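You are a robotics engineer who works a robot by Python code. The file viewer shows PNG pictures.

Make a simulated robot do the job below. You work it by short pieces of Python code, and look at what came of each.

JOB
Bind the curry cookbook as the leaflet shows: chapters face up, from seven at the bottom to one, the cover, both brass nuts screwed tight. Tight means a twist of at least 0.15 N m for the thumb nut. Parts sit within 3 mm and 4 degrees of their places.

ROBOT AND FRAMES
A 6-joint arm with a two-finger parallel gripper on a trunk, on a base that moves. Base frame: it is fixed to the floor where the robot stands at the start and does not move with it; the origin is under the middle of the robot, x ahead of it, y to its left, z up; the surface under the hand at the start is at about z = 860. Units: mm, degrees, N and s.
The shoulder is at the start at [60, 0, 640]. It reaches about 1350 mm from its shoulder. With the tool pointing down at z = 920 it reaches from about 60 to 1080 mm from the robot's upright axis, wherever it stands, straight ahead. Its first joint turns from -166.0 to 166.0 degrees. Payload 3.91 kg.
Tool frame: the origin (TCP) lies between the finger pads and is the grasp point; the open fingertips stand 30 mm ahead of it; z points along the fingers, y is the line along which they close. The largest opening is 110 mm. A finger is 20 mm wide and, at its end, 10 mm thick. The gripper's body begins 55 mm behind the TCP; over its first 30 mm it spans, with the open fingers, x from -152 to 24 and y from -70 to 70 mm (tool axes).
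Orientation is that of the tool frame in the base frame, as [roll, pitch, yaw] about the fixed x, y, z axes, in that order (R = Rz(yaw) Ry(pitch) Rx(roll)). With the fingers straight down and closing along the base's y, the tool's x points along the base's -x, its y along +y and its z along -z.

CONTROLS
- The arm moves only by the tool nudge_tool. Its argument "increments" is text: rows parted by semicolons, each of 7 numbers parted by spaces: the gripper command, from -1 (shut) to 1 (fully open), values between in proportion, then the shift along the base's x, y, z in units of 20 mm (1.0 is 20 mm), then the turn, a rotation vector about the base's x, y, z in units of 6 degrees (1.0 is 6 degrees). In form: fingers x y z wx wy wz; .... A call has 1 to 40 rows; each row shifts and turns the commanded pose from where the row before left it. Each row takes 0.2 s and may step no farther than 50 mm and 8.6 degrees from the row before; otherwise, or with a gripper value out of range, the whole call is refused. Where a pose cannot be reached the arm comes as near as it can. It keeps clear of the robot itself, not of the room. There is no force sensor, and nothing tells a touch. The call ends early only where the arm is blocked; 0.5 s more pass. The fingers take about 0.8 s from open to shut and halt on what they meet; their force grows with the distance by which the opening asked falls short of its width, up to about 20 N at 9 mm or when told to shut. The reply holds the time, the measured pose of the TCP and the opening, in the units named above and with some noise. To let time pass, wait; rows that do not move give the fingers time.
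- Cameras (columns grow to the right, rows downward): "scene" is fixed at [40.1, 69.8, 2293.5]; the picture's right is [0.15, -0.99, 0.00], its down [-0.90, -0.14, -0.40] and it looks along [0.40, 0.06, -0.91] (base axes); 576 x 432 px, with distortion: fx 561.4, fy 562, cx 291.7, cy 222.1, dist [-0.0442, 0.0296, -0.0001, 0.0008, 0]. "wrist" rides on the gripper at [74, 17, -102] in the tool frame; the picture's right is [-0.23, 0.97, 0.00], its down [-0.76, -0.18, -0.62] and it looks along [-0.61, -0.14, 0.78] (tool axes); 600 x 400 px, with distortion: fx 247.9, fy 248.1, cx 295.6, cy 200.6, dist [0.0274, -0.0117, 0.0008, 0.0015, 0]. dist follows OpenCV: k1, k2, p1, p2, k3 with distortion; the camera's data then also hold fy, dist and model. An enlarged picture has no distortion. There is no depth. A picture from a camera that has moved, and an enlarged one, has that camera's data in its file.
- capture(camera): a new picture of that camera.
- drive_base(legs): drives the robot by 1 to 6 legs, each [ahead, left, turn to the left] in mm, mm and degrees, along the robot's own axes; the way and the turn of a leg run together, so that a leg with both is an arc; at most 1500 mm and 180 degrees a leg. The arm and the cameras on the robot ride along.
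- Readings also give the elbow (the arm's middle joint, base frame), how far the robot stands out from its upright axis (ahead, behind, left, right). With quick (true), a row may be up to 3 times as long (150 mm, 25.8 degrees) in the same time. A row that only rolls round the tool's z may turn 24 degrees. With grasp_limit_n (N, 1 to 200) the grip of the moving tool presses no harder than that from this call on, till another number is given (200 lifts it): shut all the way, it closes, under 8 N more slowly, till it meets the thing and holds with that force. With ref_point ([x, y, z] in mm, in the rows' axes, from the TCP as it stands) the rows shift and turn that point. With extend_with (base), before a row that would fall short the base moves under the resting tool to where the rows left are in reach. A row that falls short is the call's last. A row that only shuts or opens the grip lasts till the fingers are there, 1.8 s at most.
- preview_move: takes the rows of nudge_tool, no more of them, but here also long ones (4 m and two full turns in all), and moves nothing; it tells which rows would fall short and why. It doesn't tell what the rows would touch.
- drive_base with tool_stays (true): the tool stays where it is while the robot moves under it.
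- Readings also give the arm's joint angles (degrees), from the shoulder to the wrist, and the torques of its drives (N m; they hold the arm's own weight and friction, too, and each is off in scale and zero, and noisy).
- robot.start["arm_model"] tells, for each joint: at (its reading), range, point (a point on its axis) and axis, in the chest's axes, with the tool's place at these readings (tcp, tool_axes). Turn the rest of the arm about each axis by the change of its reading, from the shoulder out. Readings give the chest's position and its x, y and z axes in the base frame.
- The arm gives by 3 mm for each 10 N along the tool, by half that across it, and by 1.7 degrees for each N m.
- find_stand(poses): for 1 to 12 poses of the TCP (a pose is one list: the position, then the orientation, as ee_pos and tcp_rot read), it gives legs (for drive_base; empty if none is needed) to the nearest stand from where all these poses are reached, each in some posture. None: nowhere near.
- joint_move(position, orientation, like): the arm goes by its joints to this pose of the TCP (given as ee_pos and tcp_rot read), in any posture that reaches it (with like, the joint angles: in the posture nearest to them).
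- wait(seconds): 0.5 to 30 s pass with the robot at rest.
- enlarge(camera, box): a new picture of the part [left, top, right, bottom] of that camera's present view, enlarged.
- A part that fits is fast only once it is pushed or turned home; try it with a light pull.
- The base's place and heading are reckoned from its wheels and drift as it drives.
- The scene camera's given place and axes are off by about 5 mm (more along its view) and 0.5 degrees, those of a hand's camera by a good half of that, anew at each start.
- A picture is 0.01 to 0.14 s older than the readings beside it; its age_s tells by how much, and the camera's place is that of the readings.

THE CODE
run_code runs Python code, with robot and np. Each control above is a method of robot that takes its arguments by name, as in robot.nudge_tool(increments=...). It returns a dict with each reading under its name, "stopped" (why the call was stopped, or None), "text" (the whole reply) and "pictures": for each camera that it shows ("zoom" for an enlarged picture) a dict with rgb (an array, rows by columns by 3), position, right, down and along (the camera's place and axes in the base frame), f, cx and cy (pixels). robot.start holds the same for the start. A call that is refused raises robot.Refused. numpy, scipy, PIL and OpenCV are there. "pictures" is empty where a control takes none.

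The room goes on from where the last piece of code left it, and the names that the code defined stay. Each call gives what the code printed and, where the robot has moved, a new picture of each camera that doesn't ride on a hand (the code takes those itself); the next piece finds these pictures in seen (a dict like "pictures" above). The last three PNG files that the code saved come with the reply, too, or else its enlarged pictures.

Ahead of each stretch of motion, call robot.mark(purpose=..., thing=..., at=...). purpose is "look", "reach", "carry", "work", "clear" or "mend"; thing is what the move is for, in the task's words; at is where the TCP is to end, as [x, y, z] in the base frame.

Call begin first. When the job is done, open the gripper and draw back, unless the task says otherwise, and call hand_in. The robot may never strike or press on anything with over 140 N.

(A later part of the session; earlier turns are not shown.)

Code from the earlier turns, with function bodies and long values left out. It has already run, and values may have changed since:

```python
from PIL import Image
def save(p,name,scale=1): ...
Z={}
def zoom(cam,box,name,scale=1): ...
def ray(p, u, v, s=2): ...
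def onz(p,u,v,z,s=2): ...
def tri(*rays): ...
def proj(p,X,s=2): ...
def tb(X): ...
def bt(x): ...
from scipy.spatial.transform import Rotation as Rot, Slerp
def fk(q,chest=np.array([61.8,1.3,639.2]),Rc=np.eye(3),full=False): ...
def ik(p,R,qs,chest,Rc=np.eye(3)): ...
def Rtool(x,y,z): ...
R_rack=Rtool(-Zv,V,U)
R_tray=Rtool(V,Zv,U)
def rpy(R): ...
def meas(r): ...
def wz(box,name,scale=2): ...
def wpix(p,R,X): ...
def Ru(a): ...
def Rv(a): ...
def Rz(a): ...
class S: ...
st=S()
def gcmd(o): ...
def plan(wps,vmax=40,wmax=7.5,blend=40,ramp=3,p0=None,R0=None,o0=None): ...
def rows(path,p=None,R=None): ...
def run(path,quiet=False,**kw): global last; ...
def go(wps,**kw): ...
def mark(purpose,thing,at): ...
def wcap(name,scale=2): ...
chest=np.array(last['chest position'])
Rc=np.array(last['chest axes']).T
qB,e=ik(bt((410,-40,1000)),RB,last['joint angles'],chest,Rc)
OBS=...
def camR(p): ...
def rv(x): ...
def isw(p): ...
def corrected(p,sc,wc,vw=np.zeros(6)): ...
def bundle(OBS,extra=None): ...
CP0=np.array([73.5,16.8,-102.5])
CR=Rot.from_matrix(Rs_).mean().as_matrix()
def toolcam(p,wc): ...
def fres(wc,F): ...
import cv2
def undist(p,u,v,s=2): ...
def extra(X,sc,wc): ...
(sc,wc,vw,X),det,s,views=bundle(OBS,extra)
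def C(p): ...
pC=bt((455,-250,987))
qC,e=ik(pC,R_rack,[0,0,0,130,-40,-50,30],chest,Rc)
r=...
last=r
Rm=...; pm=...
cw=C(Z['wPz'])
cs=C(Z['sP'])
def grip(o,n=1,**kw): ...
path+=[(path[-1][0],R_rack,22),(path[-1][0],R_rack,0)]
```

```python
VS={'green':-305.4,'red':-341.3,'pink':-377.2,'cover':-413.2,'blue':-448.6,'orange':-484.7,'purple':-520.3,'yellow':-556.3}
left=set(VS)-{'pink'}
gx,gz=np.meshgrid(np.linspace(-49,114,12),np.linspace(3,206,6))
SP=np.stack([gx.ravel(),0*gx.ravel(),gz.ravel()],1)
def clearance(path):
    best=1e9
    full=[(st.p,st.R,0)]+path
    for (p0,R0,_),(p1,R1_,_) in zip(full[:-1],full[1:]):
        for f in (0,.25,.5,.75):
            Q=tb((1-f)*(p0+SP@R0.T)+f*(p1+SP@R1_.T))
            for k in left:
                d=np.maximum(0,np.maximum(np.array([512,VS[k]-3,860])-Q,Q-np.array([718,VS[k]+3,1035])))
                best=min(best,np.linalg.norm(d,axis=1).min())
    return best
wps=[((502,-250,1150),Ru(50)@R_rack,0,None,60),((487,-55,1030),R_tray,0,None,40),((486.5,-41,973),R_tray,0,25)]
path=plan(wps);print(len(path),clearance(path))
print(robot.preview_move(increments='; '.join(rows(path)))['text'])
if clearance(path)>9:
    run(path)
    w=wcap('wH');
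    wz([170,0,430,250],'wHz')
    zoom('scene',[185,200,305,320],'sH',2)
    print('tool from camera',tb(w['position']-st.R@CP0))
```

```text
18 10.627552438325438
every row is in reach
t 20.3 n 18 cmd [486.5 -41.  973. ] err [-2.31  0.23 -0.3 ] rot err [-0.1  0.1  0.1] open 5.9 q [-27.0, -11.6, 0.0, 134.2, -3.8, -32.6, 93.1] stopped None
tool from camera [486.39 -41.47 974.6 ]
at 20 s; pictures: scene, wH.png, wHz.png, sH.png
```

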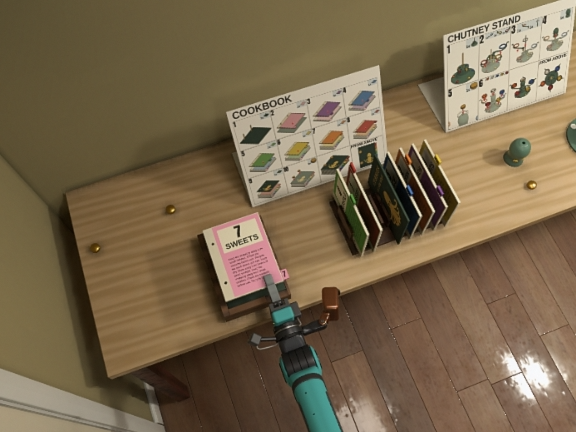

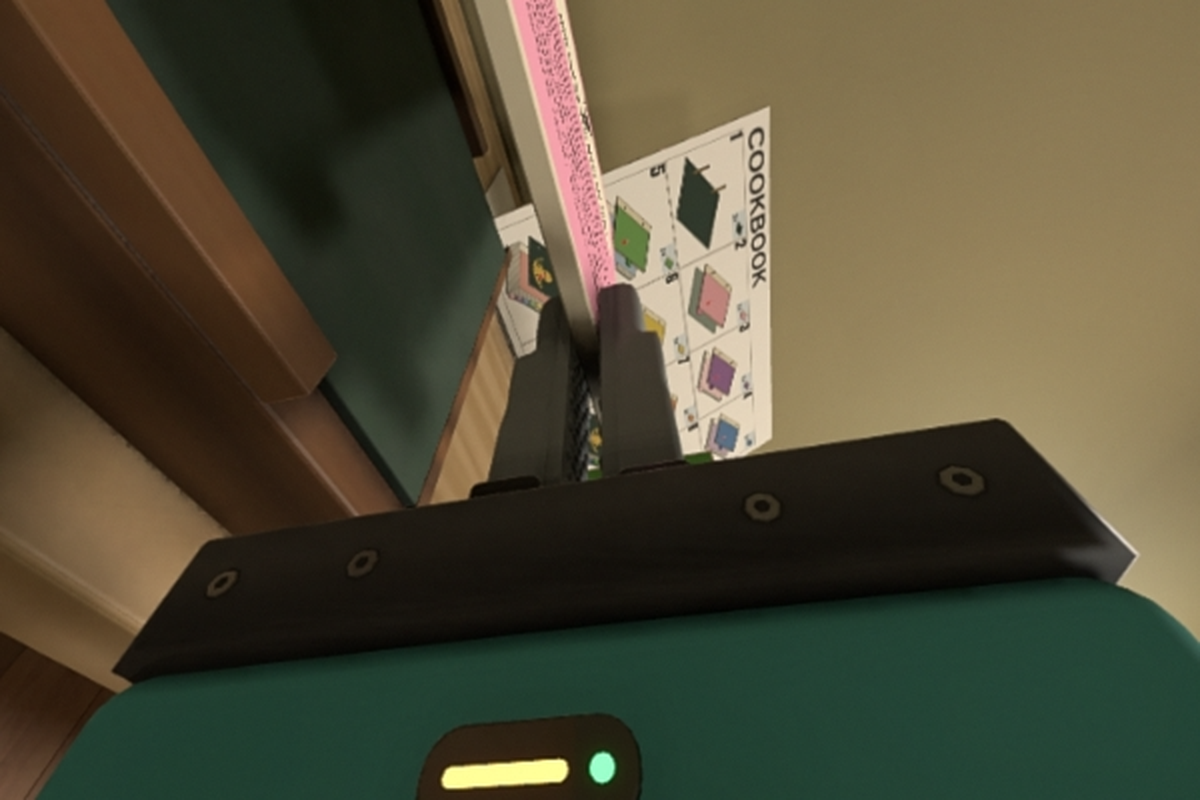

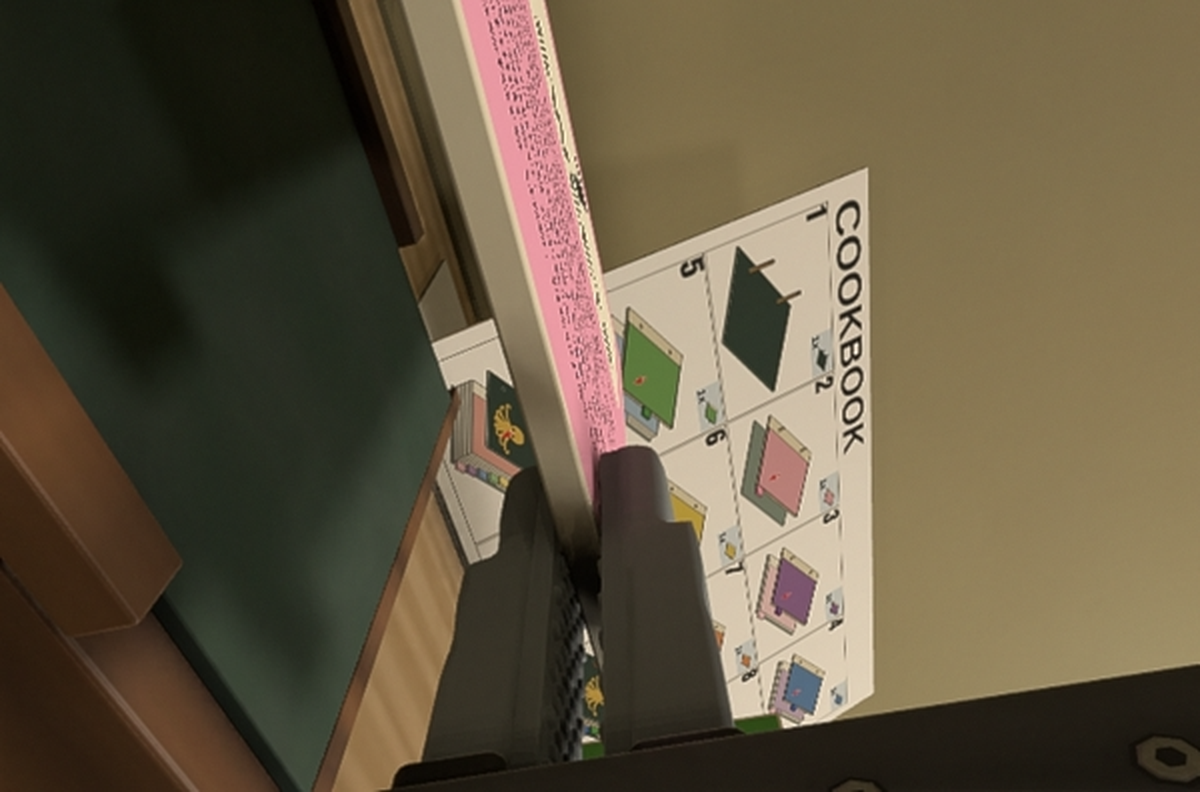

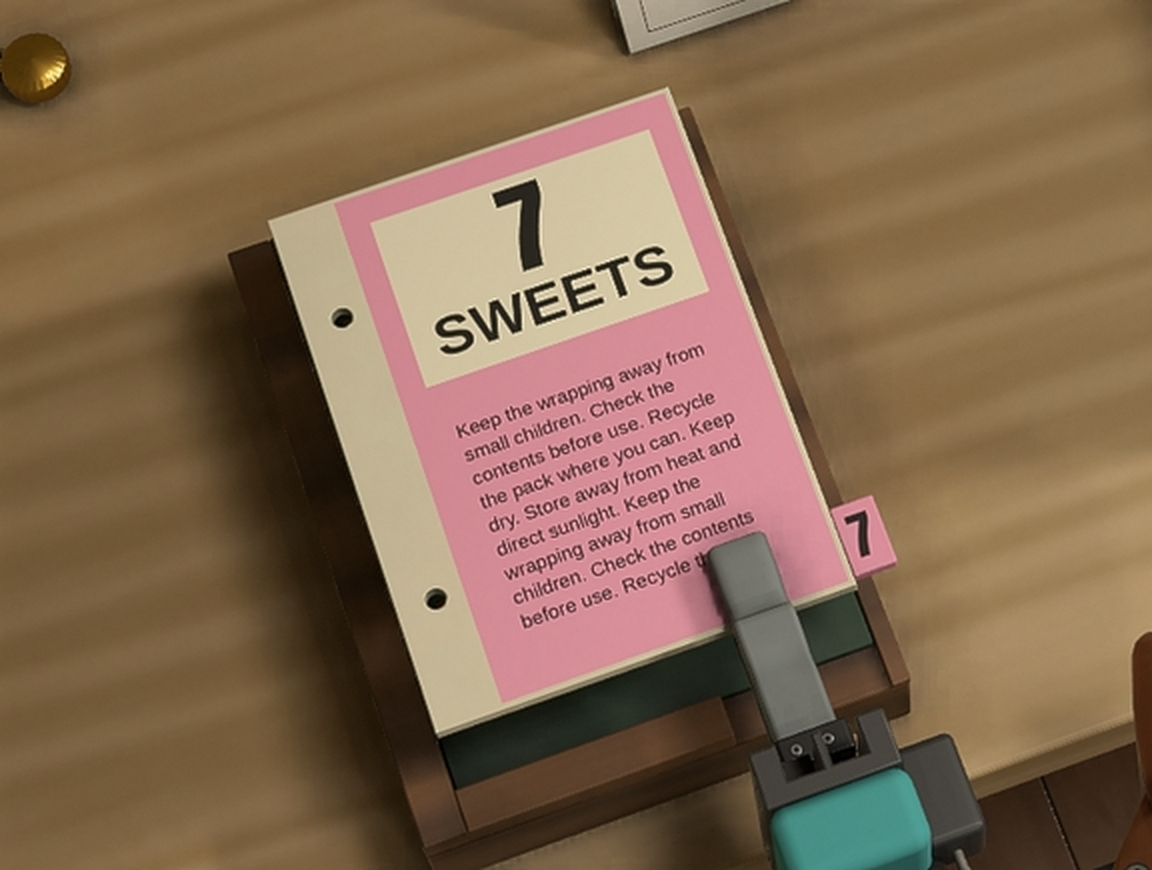

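```python
from scipy.ndimage import map_coordinates, gaussian_filter
def rect(p,c,z,half=10,res=0.05):
    """top view (table axes) of plane z round c=(u,v); rows: -u, cols: -v"""
    g=np.arange(-half,half+1e-6,res);uu,vv=np.meshgrid(c[0]-g,c[1]-g,indexing='ij')
    px=proj(C(p),bt(np.stack([uu,vv,uu*0+z],-1)),1)
    return np.stack([map_coordinates(p['rgb'][...,k].astype(float),[px[...,1],px[...,0]],order=3,mode='nearest') for k in range(3)],-1).clip(0,255),g
def circle(p,c,z,r0,sign=1,ch=None,search=4,rs=None):
    """centre of a circle (dark inside for sign=1) on plane z"""
    I=p['rgb'].astype(float);I=I.mean(2) if ch is None else I@np.array(ch);I=gaussian_filter(I,0.4);cp=C(p)
    a=np.linspace(0,2*np.pi,72,endpoint=False);e=np.stack([np.cos(a),np.sin(a),0*a],1)
    def sc_(x):
        ctr=np.array([x[0],x[1],z]);o=proj(cp,bt(ctr+e*(x[2]+.35)),1);i=proj(cp,bt(ctr+e*(x[2]-.35)),1)
        d=sign*(map_coordinates(I,[o[:,1],o[:,0]],order=1)-map_coordinates(I,[i[:,1],i[:,0]],order=1))
        return -np.mean(np.sign(d)*np.sqrt(np.abs(d)))
    best=min(((c[0]+du,c[1]+dv,r0) for du in np.arange(-search,search+.01,.4) for dv in np.arange(-search,search+.01,.4)),key=sc_)
    from scipy.optimize import minimize
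    m=minimize(sc_,best,method='Nelder-Mead',options=dict(xatol=.01,fatol=1e-4,initial_simplex=np.array(best)+np.r_[[[0,0,0]],np.eye(3)*.3]));return m.x,-m.fun
def panel(items,name):
    ims=[]
    for p,c,z,circs in items:
        im,g=rect(p,c,z);im=np.ascontiguousarray(im.astype('uint8'))
        for (cu,cv_,r,col) in circs:
            cv2.circle(im,(int((c[1]-cv_+10)/.05),int((c[0]-cu+10)/.05)),int(r/.05),col,1,cv2.LINE_AA)
        ims.append(im)
    Image.fromarray(np.concatenate(ims,1)).save(name)
PN=tb(X['nT']);PF=tb(X['fT'])
# post tips as the scene camera sees them
pn=tb(onz(C(Z['posts']),560,623,960.4));pf=tb(onz(C(Z['posts']),404.5,165,960.4));print(PN,pn,PF,pf)
panel([(Z['posts'],pn,960.4,[(pn[0],pn[1],2,(255,0,0))]),(Z['posts'],pf,960.4,[(pf[0],pf[1],2,(255,0,0))])],'pp.png')
p=zoom('scene',[180,232,276,304],'h',1)
zt=974.6+3
hn,s1=circle(p,pn,zt,4);hf,s2=circle(p,pf,zt,4);print(hn,s1,hf,s2)
panel([(p,pn,zt,[(*hn,(255,0,0))]),(p,pf,zt,[(*hf,(255,0,0))])],'hh.png')
# sheet edge seen by the hand camera, in tool axes
c=toolcam(Z['wHz'],wc)
for px in [(550,0),(621,352)]:
    o,d=ray(c,*px);print(o+d*(204-o[2])/d[2])
for px in [(462,0),(598,520)]:
    o,d=ray(c,*px);print(o+d*(3.5-o[2])/d[2])
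```

```text
[536.62  58.81 960.54] [536.66  58.85 960.4 ] [646.33  59.36 960.31] [645.98  59.57 960.4 ]
[534.28  60.34   3.72] 10.358889316306664 [643.59  60.46   3.71] 10.005126031754187
[ 74.57   3.24 204.  ]
[-33.04   3.27 204.  ]
[74.32  3.03  3.5 ]
[12.    3.49  3.5 ]
at 20 s; pictures: pp.png, h.png, hh.png
```

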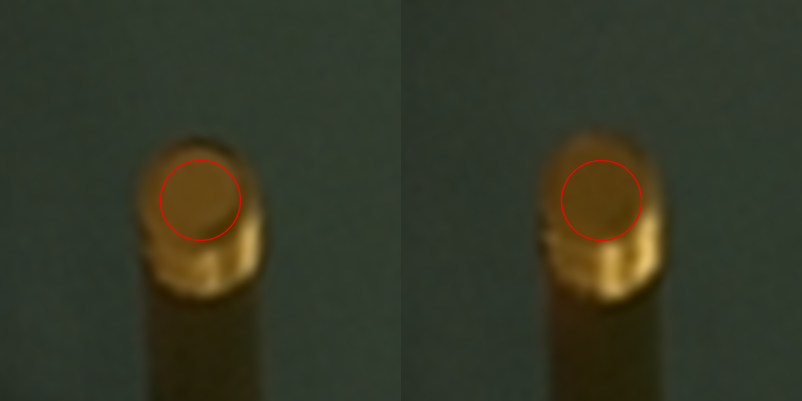

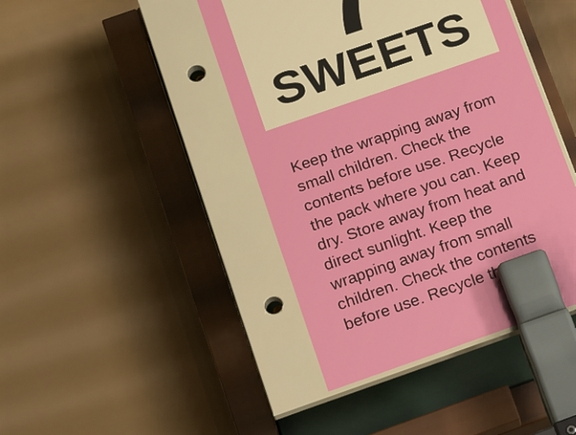

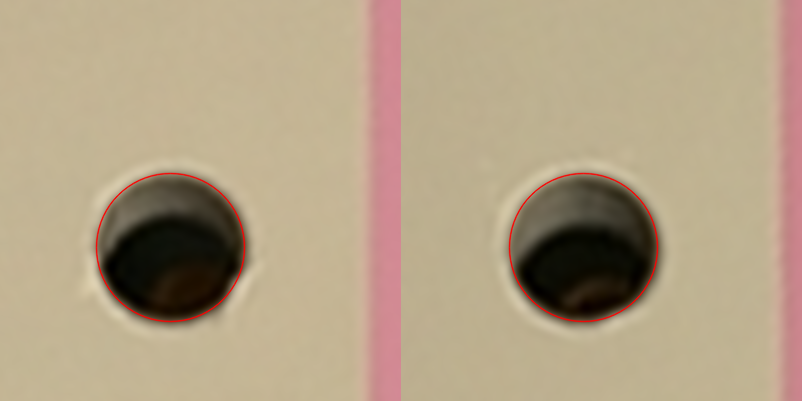

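```python
pn=np.array([537.05,58.85,960.4]);pf=np.array([646.6,59.6,960.4])
def camtool():
    w=robot.capture(camera='wrist')['pictures']['wrist'];R=camR(w)@CR.T
    return np.array(w['position'])-R@CP0,R
def holes(top=3.0,xh=100,name='hh.png',r0=3.7,ch=None,search=4,sign=1):
    pt,Rt=camtool()
    zn=(pt+Rt@[xh,top,48])[2];zf=(pt+Rt@[xh,top,158])[2]
    p=robot.enlarge(camera='scene',box=[180,232,276,304])['pictures']['zoom'];Z['h']=p
    hn,s1=circle(p,pn,zn,r0,ch=ch,search=search,sign=sign);hf,s2=circle(p,pf,zf,r0,ch=ch,search=search,sign=sign)
    panel([(p,pn,zn,[(*hn,(255,0,0)),(pn[0],pn[1],3,(0,255,0))]),(p,pf,zf,[(*hf,(255,0,0)),(pf[0],pf[1],3,(0,255,0))])],name)
    print('tool',tb(pt),'rot',tb(np.degrees(Rot.from_matrix(Rt@st.R.T).as_rotvec())),'z holes',round(zn,1),round(zf,1),'off near',hn[:2]-pn[:2],'far',hf[:2]-pf[:2],'r',round(hn[2],2),round(hf[2],2),'score',round(s1,1),round(s2,1))
    return hn[:2],hf[:2]
def fix(hn,hf):
    """commanded pose (table pos, R) that brings the holes over the posts"""
    a=np.degrees(np.arctan2(*(pf-pn)[1::-1])-np.arctan2(*(hf-hn)[::-1]))
    m=np.r_[(hn+hf)/2,0];t=np.r_[(pn+pf)[:2]/2,0]
    return Rz(a)@(tb(st.p)-m)+t,Rz(a)@st.R
p1,Rr=fix(hn[:2],hf[:2]);print(p1)
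go([(p1+[0,0,-9],Rr,0)],vmax=10)
hn,hf=holes()
```

```text
[489.97 -42.76 973.  ]
t 21.4 n 4 cmd [489.97 -42.76 964.  ] err [-0.46  0.03 -0.4 ] rot err [-0.   -0.   -0.23] open 5.9 q [-26.7, -10.7, 0.0, 134.4, -4.2, -33.9, 93.5] stopped None
tool [490.32 -43.4  964.8 ] rot [ 0.07  0.06 -0.31] z holes 967.9 967.7 off near [ 1.65 -0.45] far [ 1.65 -1.01] r 3.72 3.7 score 10.3 10.1
at 21 s; pictures: scene, hh.png
```

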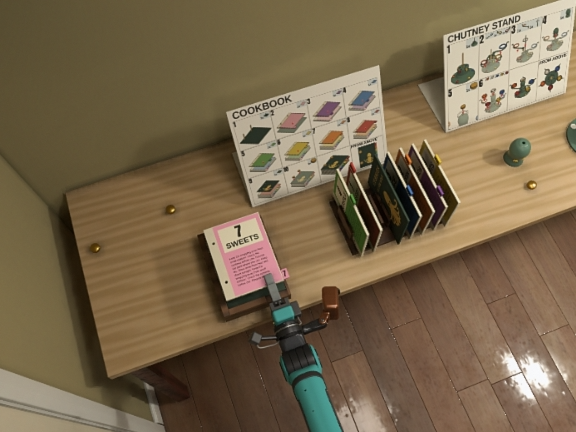

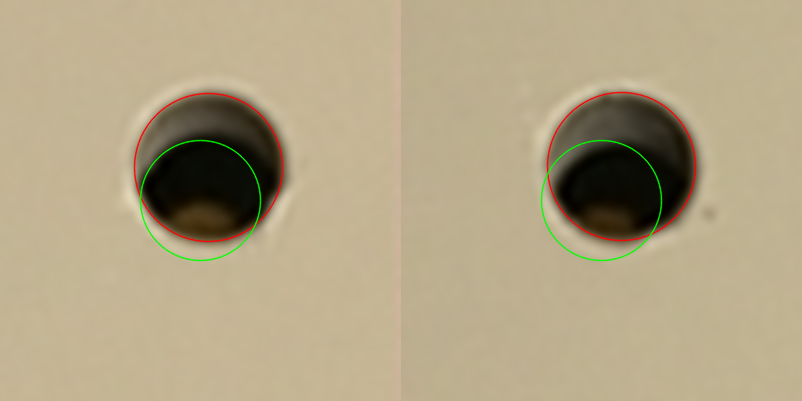

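```python
p1,Rr=fix(hn,hf);print(p1)
run([(bt(p1+[0,0,-0.5]),Rr,0)])
hn,hf=holes();print(last['joint torques'])
```

```text
[488.85 -42.56 964.  ]
t 22.1 n 1 cmd [488.85 -42.56 963.5 ] err [-0.06 -0.44  0.  ] rot err [-0.    0.4  -0.02] open 5.9 q [-26.4, -10.8, 0.0, 134.5, -5.7, -33.6, 94.6] stopped None
tool [490.01 -44.19 964.52] rot [-0.15  0.31  0.01] z holes 967.0 966.4 off near [-0.54 -0.48] far [-0.65 -0.03] r 3.73 3.72 score 10.4 10.3
[-0.15, -18.3, 1.69, -26.69, -0.18, -1.15, -0.32]
at 22 s; pictures: scene, hh.png
```

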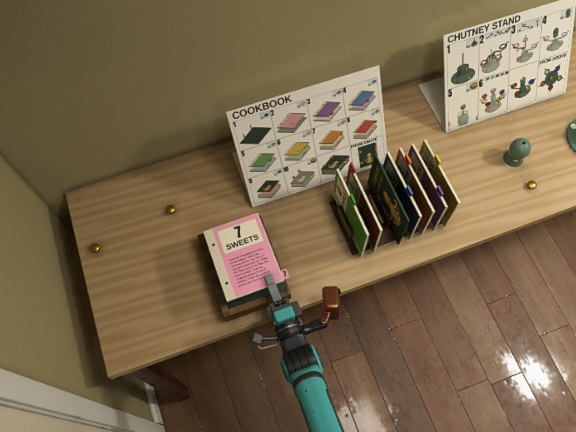

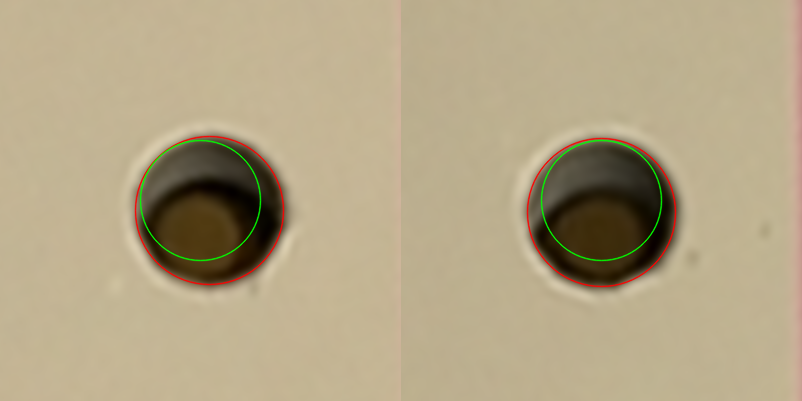

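```python
p0=tb(st.p)+[0.3,0.2,0]
mark('carry','chapter seven',p0*[1,1,0]+[0,0,925])
go([(p0*[1,1,0]+[0,0,951],st.R,0)],vmax=6,ramp=1)
hn,hf=holes();print(last['joint torques'])
wz([170,0,430,250],'wHz2')
```

```text
t 23.2 n 4 cmd [489.15 -42.36 951.  ] err [-0.35  0.61 -0.7 ] rot err [ 0.1   0.1  -0.12] open 5.9 q [-26.6, -9.9, 0.0, 135.4, -5.0, -35.7, 94.2] stopped None
tool [488.43 -41.76 951.53] rot [ 0.16 -0.13 -0.13] z holes 954.9 955.2 off near [0.44 0.5 ] far [0.43 0.66] r 3.91 4.13 score 8.5 7.5
[-0.3, -19.52, 1.88, -25.41, -0.44, -1.13, -0.27]
at 23 s; pictures: scene, hh.png, wHz2.png
```

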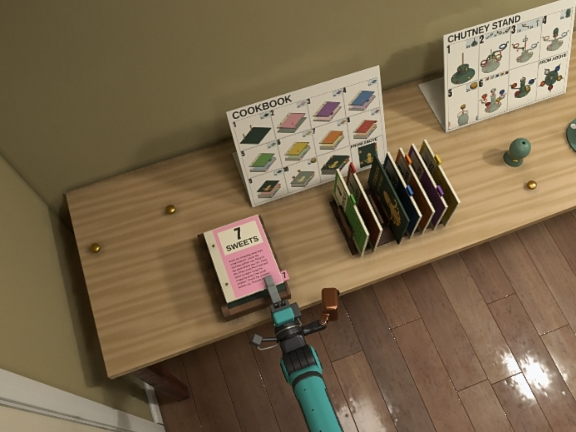

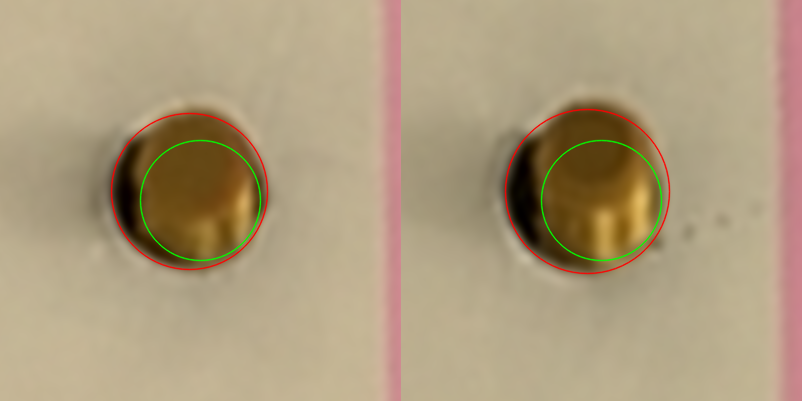

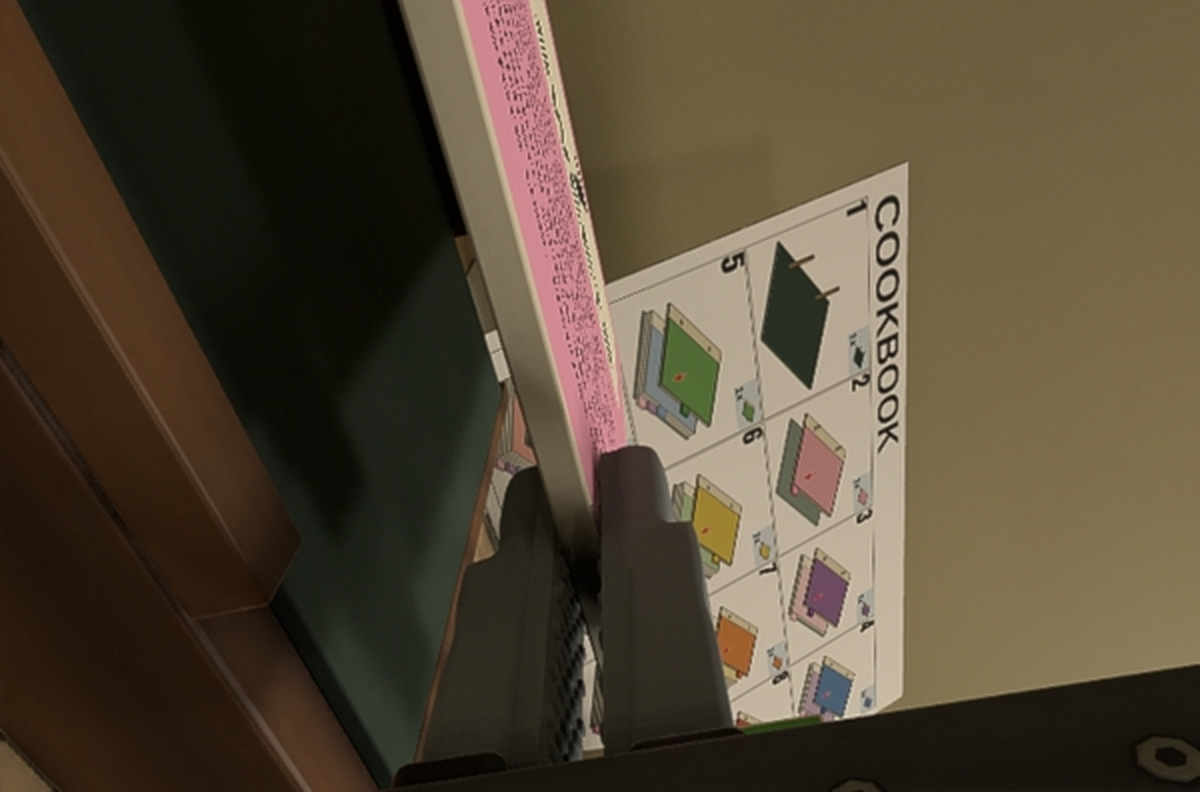

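```python
p0=tb(st.p)+[0,-0.4,0]
go([(p0*[1,1,0]+[0,0,926],st.R,0)],vmax=12,ramp=1.5)
print(last['joint torques'])
wz([170,0,430,250],'wL')
mark('clear','chapter seven',(447,p0[1],929))
path=[(st.p+[0,0,1.5],st.R,14),(st.p+[0,0,2],st.R,14)]
path+=plan([((447,p0[1],928),st.R,14)],vmax=15,ramp=2,p0=path[-1][0],o0=14)
run(path)
w=wcap('wO')
zoom('scene',[185,210,305,325],'sO',2)
```

```text
t 24.4 n 4 cmd [489.15 -42.76 926.  ] err [-0.74  2.15 -0.3 ] rot err [ 0.1   0.   -0.02] open 5.9 q [-26.6, -8.5, 0.0, 137.1, -4.8, -38.8, 93.8] stopped None
[0.38, -20.54, 1.54, -24.66, -0.27, -1.14, -0.37]
t 26.1 n 7 cmd [447.   -42.76 928.  ] err [-0.61  1.65 -0.7 ] rot err [ 0.1   0.1  -0.02] open 14.0 q [-26.2, -12.9, 0.0, 140.6, -5.5, -37.9, 94.4] stopped None
at 26 s; pictures: scene, wL.png, wO.png, sO.png
```

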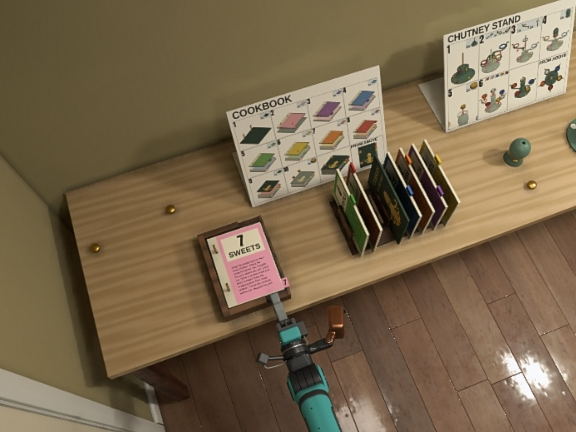

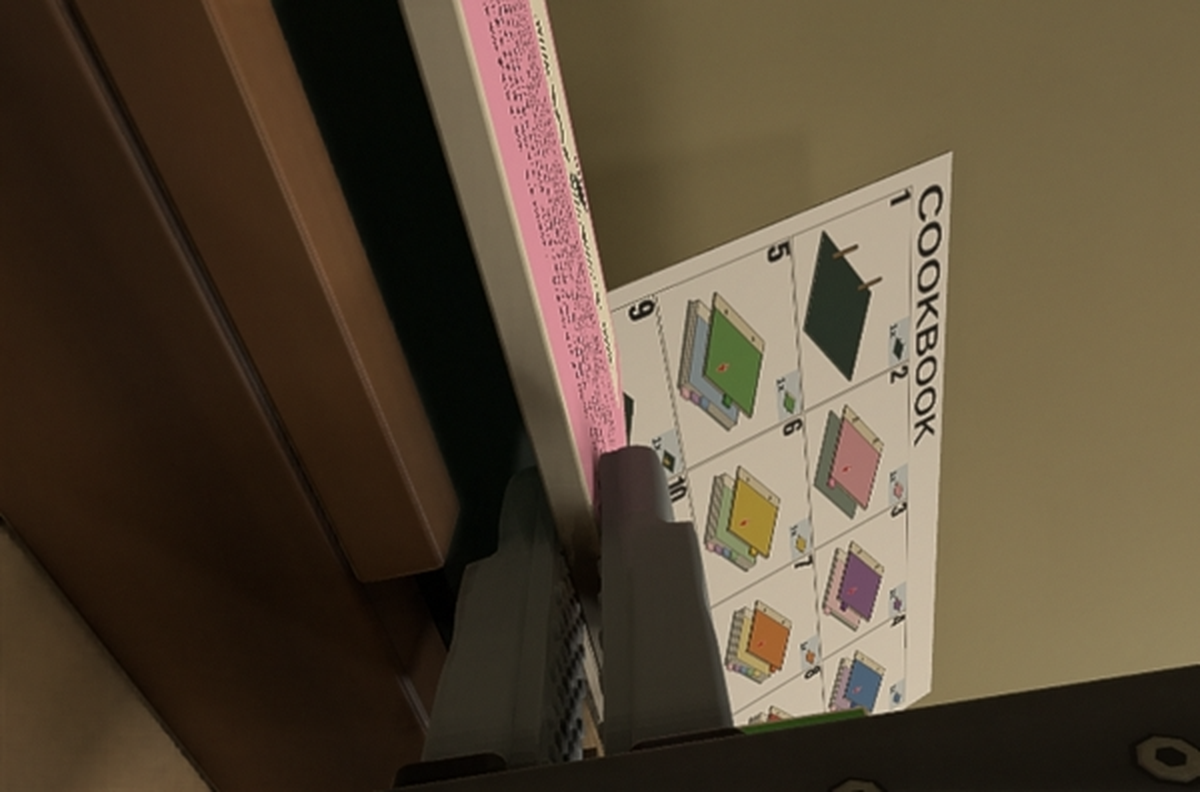

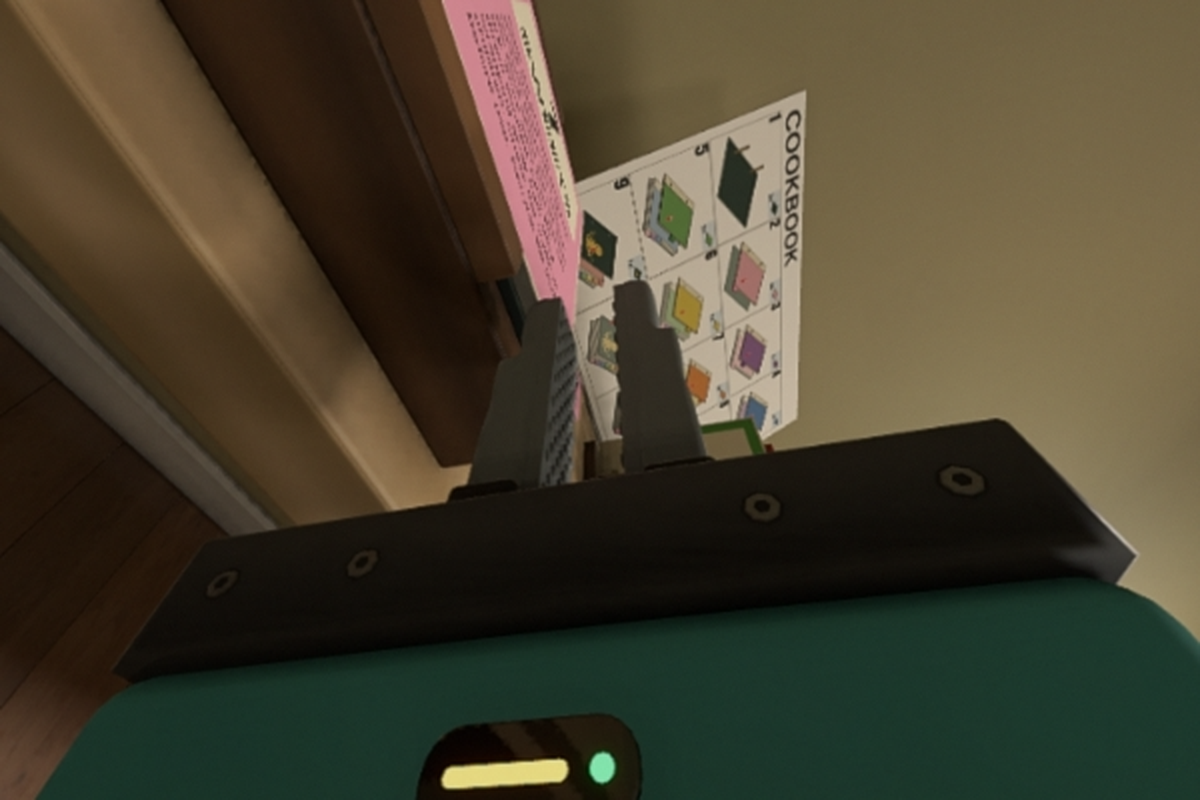

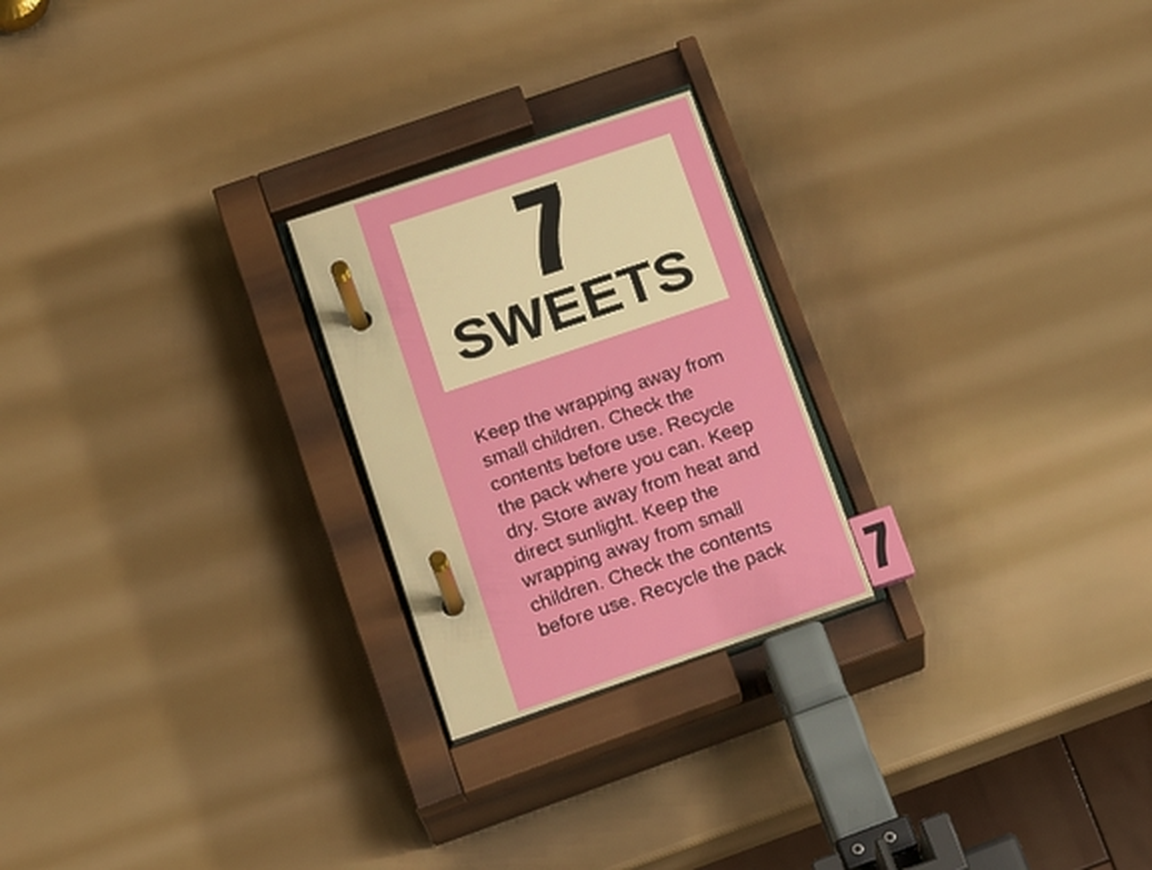

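```python
def posts(name='pp.png'):
    p=robot.enlarge(camera='scene',box=[180,232,276,304])['pictures']['zoom'];Z['pp']=p
    panel([(p,pn,960.4,[(pn[0]-.5,pn[1],3,(255,0,0))]),(p,pf,960.4,[(pf[0]-.6,pf[1],3,(255,0,0))])],name)
posts()
NM={'purple':'chapter six','blue':'chapter five','green':'chapter four','yellow':'chapter three','orange':'chapter two','red':'chapter one','cover':'the cover'}
R_hov=Rz(0.45)@R_tray
def fetch(k,zg=987,du=0):
    v=VS[k]+0.3;ug=510+0.005*(-377-v)+du
    mark('reach',NM[k],(ug,v,zg))
    path=plan([((452,v,zg),R_rack,24,None,22),((ug,v,zg),R_rack,22,15)])
    path+=[(path[-1][0],R_rack,22),(path[-1][0],R_rack,0)]
    run(path)
    assert 3<last['opening']<8
    left.discard(k)
def carry(k,hover,Rh):
    p=tb(st.p);v=p[1]
    mark('carry',NM[k],hover)
    inway=[j for j in left if VS[j]>v]
    hv=np.array(hover,float)
    if inway:
        vl=max(VS[j] for j in inway)
        wps=[((p[0],v,p[2]+12),R_rack,0,14),((p[0],v,p[2]+182),R_rack,0,None,30),((502,vl+55,p[2]+165),Ru(55)@R_rack,0,None,60)]
    else:
        wps=[((p[0],v,p[2]+12),R_rack,0,14),((p[0],v,p[2]+85),R_rack,0,None,25),((500,(v-45)/2,p[2]+95),Ru(55)@R_rack,0,None,60)]
    wps+=[(hv+[0,0,40],Rh,0,None,25),(hv,Rh,0,12)]
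    path=plan(wps);path.append(path[-1])
    return path
fetch('purple')
path=carry('purple',(489,-42.5,967),R_hov)
lv=[q for q in path if q[0][2]>1140 or tb(q[0])[1]>-300]
sp=st.p.copy();st.p=lv[0][0];cl=clearance(lv);st.p=sp
print(len(path),cl)
if cl>9:
    run(path)
    hn,hf=holes()
    wz([170,0,430,250],'wHz')
```

```text
t 31.0 n 21 cmd [ 510.71 -520.    987.  ] err [ 0.63 -0.19  0.8 ] rot err [-0.02  0.1   0.  ] open 6.0 q [19.4, 10.7, 0.0, 108.0, -66.9, -54.4, 53.6] stopped None
26 16.97581304266888
t 36.4 n 26 cmd [489.  -42.5 967. ] err [1.71 1.28 1.1 ] rot err [-0.3   0.1   0.05] open 6.1 q [-26.6, -11.0, 0.0, 134.1, -5.1, -33.2, 94.0] stopped None
tool [490.42 -42.71 969.91] rot [-0.26  0.12  0.04] z holes 972.4 972.1 off near [-1.71  0.63] far [-1.79  1.09] r 3.74 3.71 score 10.2 9.9
at 36 s; pictures: scene, pp.png, hh.png, wHz.png
```

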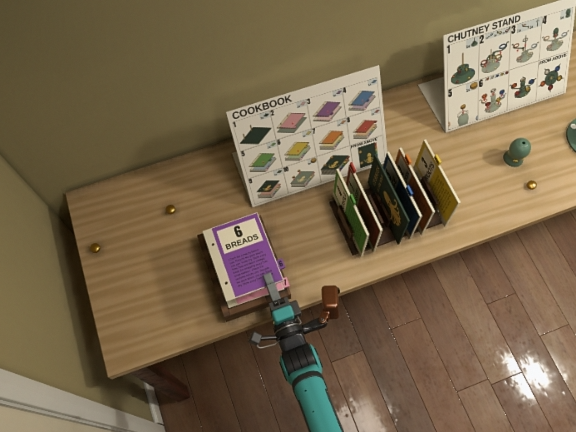

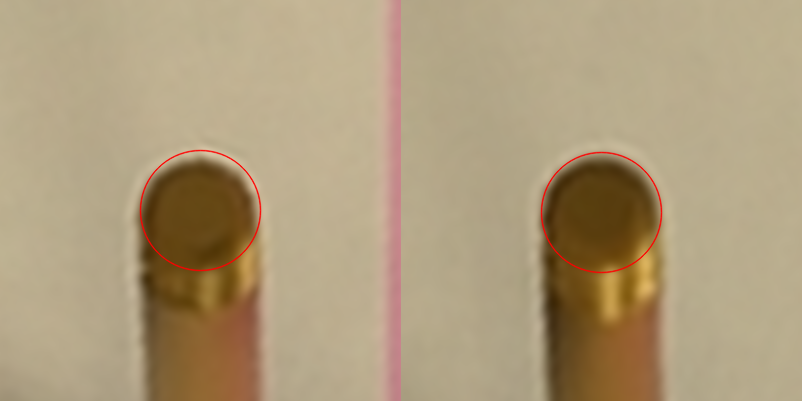

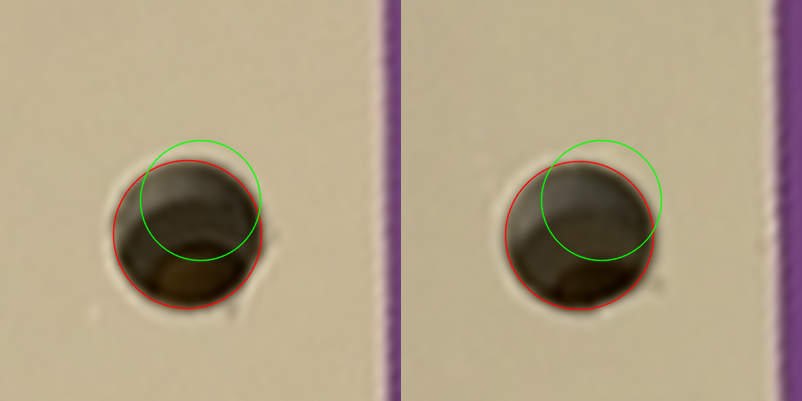

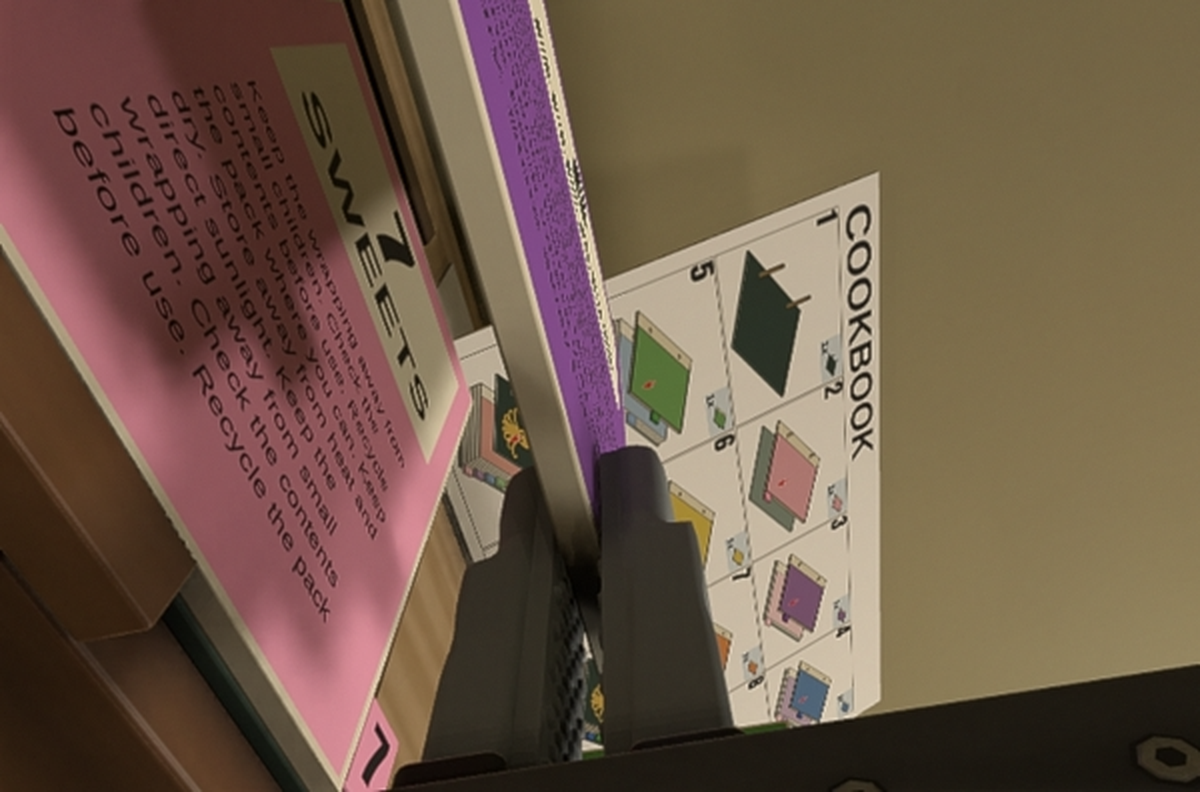

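```python
pn=pn-[.6,0,0];pf=pf-[.6,0,0]
def holes(top=3.0,xh=100,name='hh.png',r0=3.7,ch=None,search=4,sign=1):
    pt,Rt=camtool();pm,Rm=meas(last)
    z=[np.mean([(pt+Rt@[xh,top,zz])[2],(pm+Rm@[xh,top,zz])[2]+.9,(st.p+st.R@[xh,top,zz])[2]+.9]) for zz in (48,158)]
    zn,zf=z
    p=robot.enlarge(camera='scene',box=[180,232,276,304])['pictures']['zoom'];Z['h']=p
    hn,s1=circle(p,pn,zn,r0,ch=ch,search=search,sign=sign);hf,s2=circle(p,pf,zf,r0,ch=ch,search=search,sign=sign)
    panel([(p,pn,zn,[(*hn,(255,0,0)),(pn[0],pn[1],3,(0,255,0))]),(p,pf,zf,[(*hf,(255,0,0)),(pf[0],pf[1],3,(0,255,0))])],name)
    print('tool',tb(pt),'rot',tb(np.degrees(Rot.from_matrix(Rt@st.R.T).as_rotvec())),'z holes',round(zn,1),round(zf,1),'off near',hn[:2]-pn[:2],'far',hf[:2]-pf[:2],'r',round(hn[2],2),round(hf[2],2),'score',round(s1,1),round(s2,1))
    return hn[:2],hf[:2]
def thread(hn,hf,z1=964,z2=952,gain=0.9):
    p1,Rr=fix(hn,hf);p=tb(st.p);p1=p+(p1-p)*gain
    Rr=Rot.from_rotvec(gain*Rot.from_matrix(Rr@st.R.T).as_rotvec()).as_matrix()@st.R
    q=lambda z:bt(p1*[1,1,0]+[0,0,z])
    path=[(q(z1+1.5),Rr,0),(q(z1),Rr,0)]+[(q(z),Rr,0) for z in np.linspace(z1,z2,5)[1:]]
    run(path)
hn,hf=holes()
mark('carry',NM['purple'],(489,-43,928))
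thread(hn,hf)
holes();print(last['joint torques'])
wz([170,0,430,250],'wHz2')
```

```text
tool [490.42 -42.71 969.91] rot [-0.26  0.12  0.04] z holes 971.6 971.4 off near [-0.83  0.64] far [-0.89  1.1 ] r 3.74 3.71 score 10.2 9.9
t 38.0 n 6 cmd [489.38 -42.9  952.  ] err [ 0.05  0.22 -0.1 ] rot err [-0.2   0.1   0.27] open 6.1 q [-26.4, -10.0, 0.0, 135.2, -5.3, -35.3, 94.0] stopped None
tool [490.31 -42.68 954.27] rot [-0.22  0.12  0.24] z holes 956.0 955.9 off near [-0.55 -1.11] far [-0.88 -0.74] r 3.94 3.77 score 7.7 7.5
[-0.35, -19.87, 1.72, -25.34, -0.15, -1.11, -0.35]
at 38 s; pictures: scene, hh.png, wHz2.png
```

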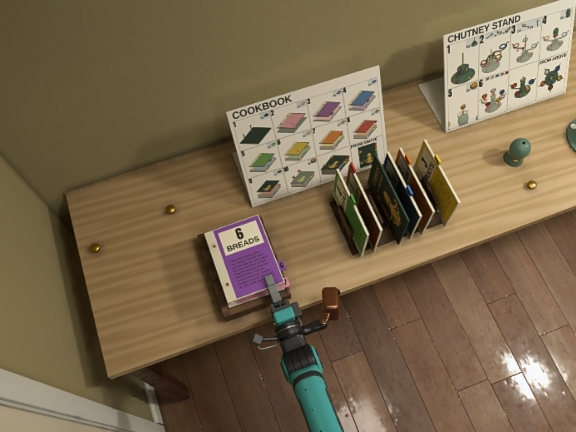

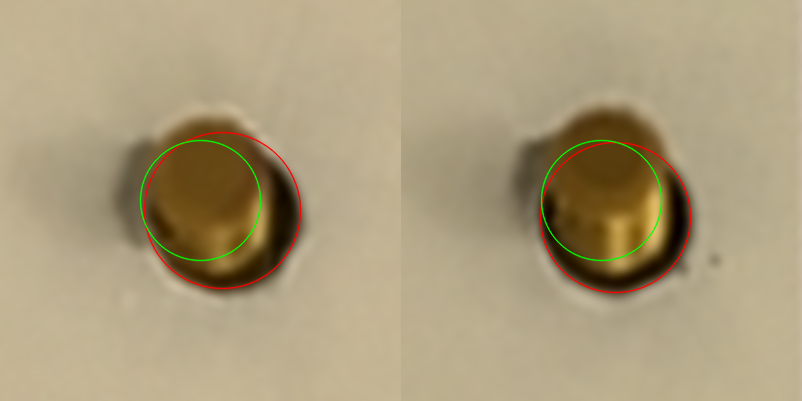

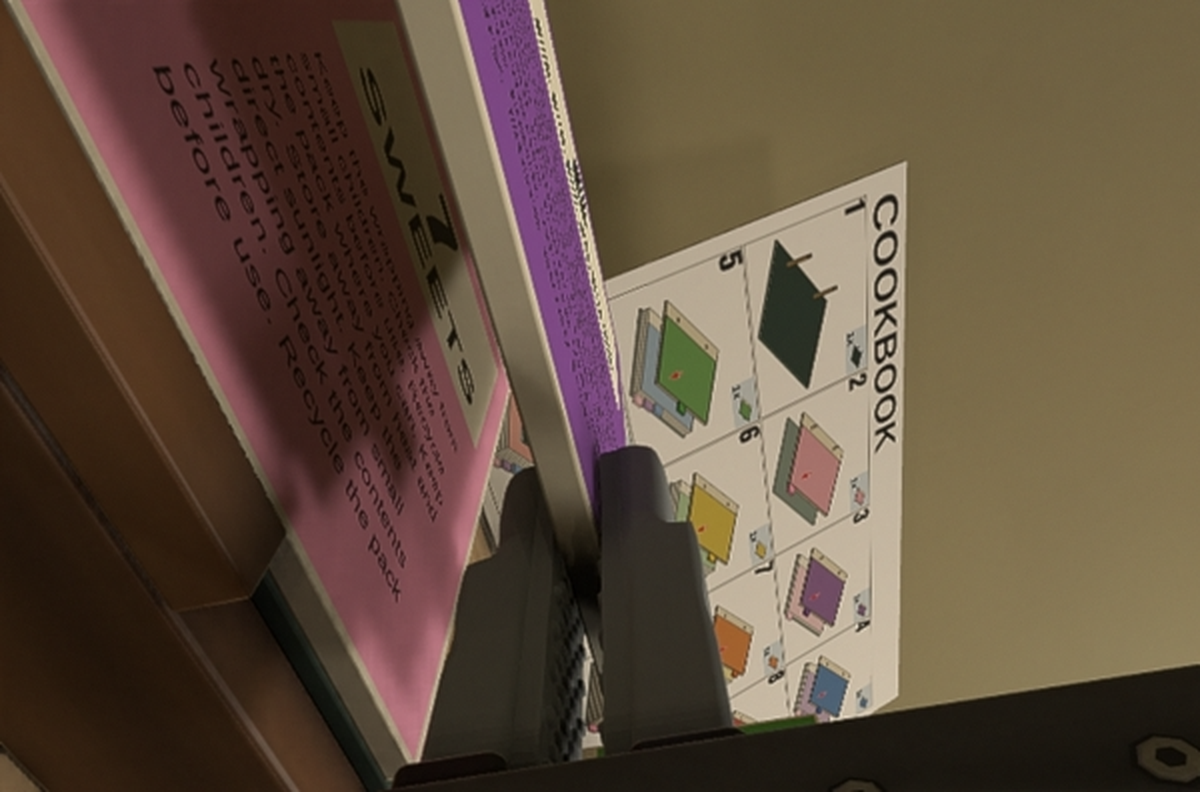

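```python
def release(k,zlow,dv=0,o=13,R=None):
    p0=tb(st.p)+[0,dv,0];R=st.R if R is None else R
    if p0[2]>zlow+0.5: go([((p0[0],p0[1],zlow),R,0)],vmax=12,ramp=1.5)
    mark('clear',NM[k],(447,p0[1],zlow+2))
    path=[(st.p+[0,0,1.5],st.R,o),(st.p+[0,0,2],st.R,o)]
    path+=plan([((447,p0[1],zlow+2),st.R,o)],vmax=15,ramp=2,p0=path[-1][0],o0=o)
    run(path)
    zoom('scene',[185,210,305,325],'sO',2);posts()
release('purple',931,dv=0.5)
```

```text
t 39.1 n 4 cmd [489.38 -42.4  931.  ] err [-0.29  1.17  0.1 ] rot err [-0.3   0.1   0.27] open 6.1 q [-26.5, -8.7, 0.0, 136.6, -4.8, -38.0, 93.5] stopped None
t 40.8 n 7 cmd [447.  -42.4 933. ] err [ 1.11 -0.14  1.4 ] rot err [-0.3   0.1   0.27] open 12.6 q [-26.2, -13.1, 0.0, 140.0, -5.4, -36.9, 94.0] stopped None
at 41 s; pictures: scene, sO.png, pp.png
```

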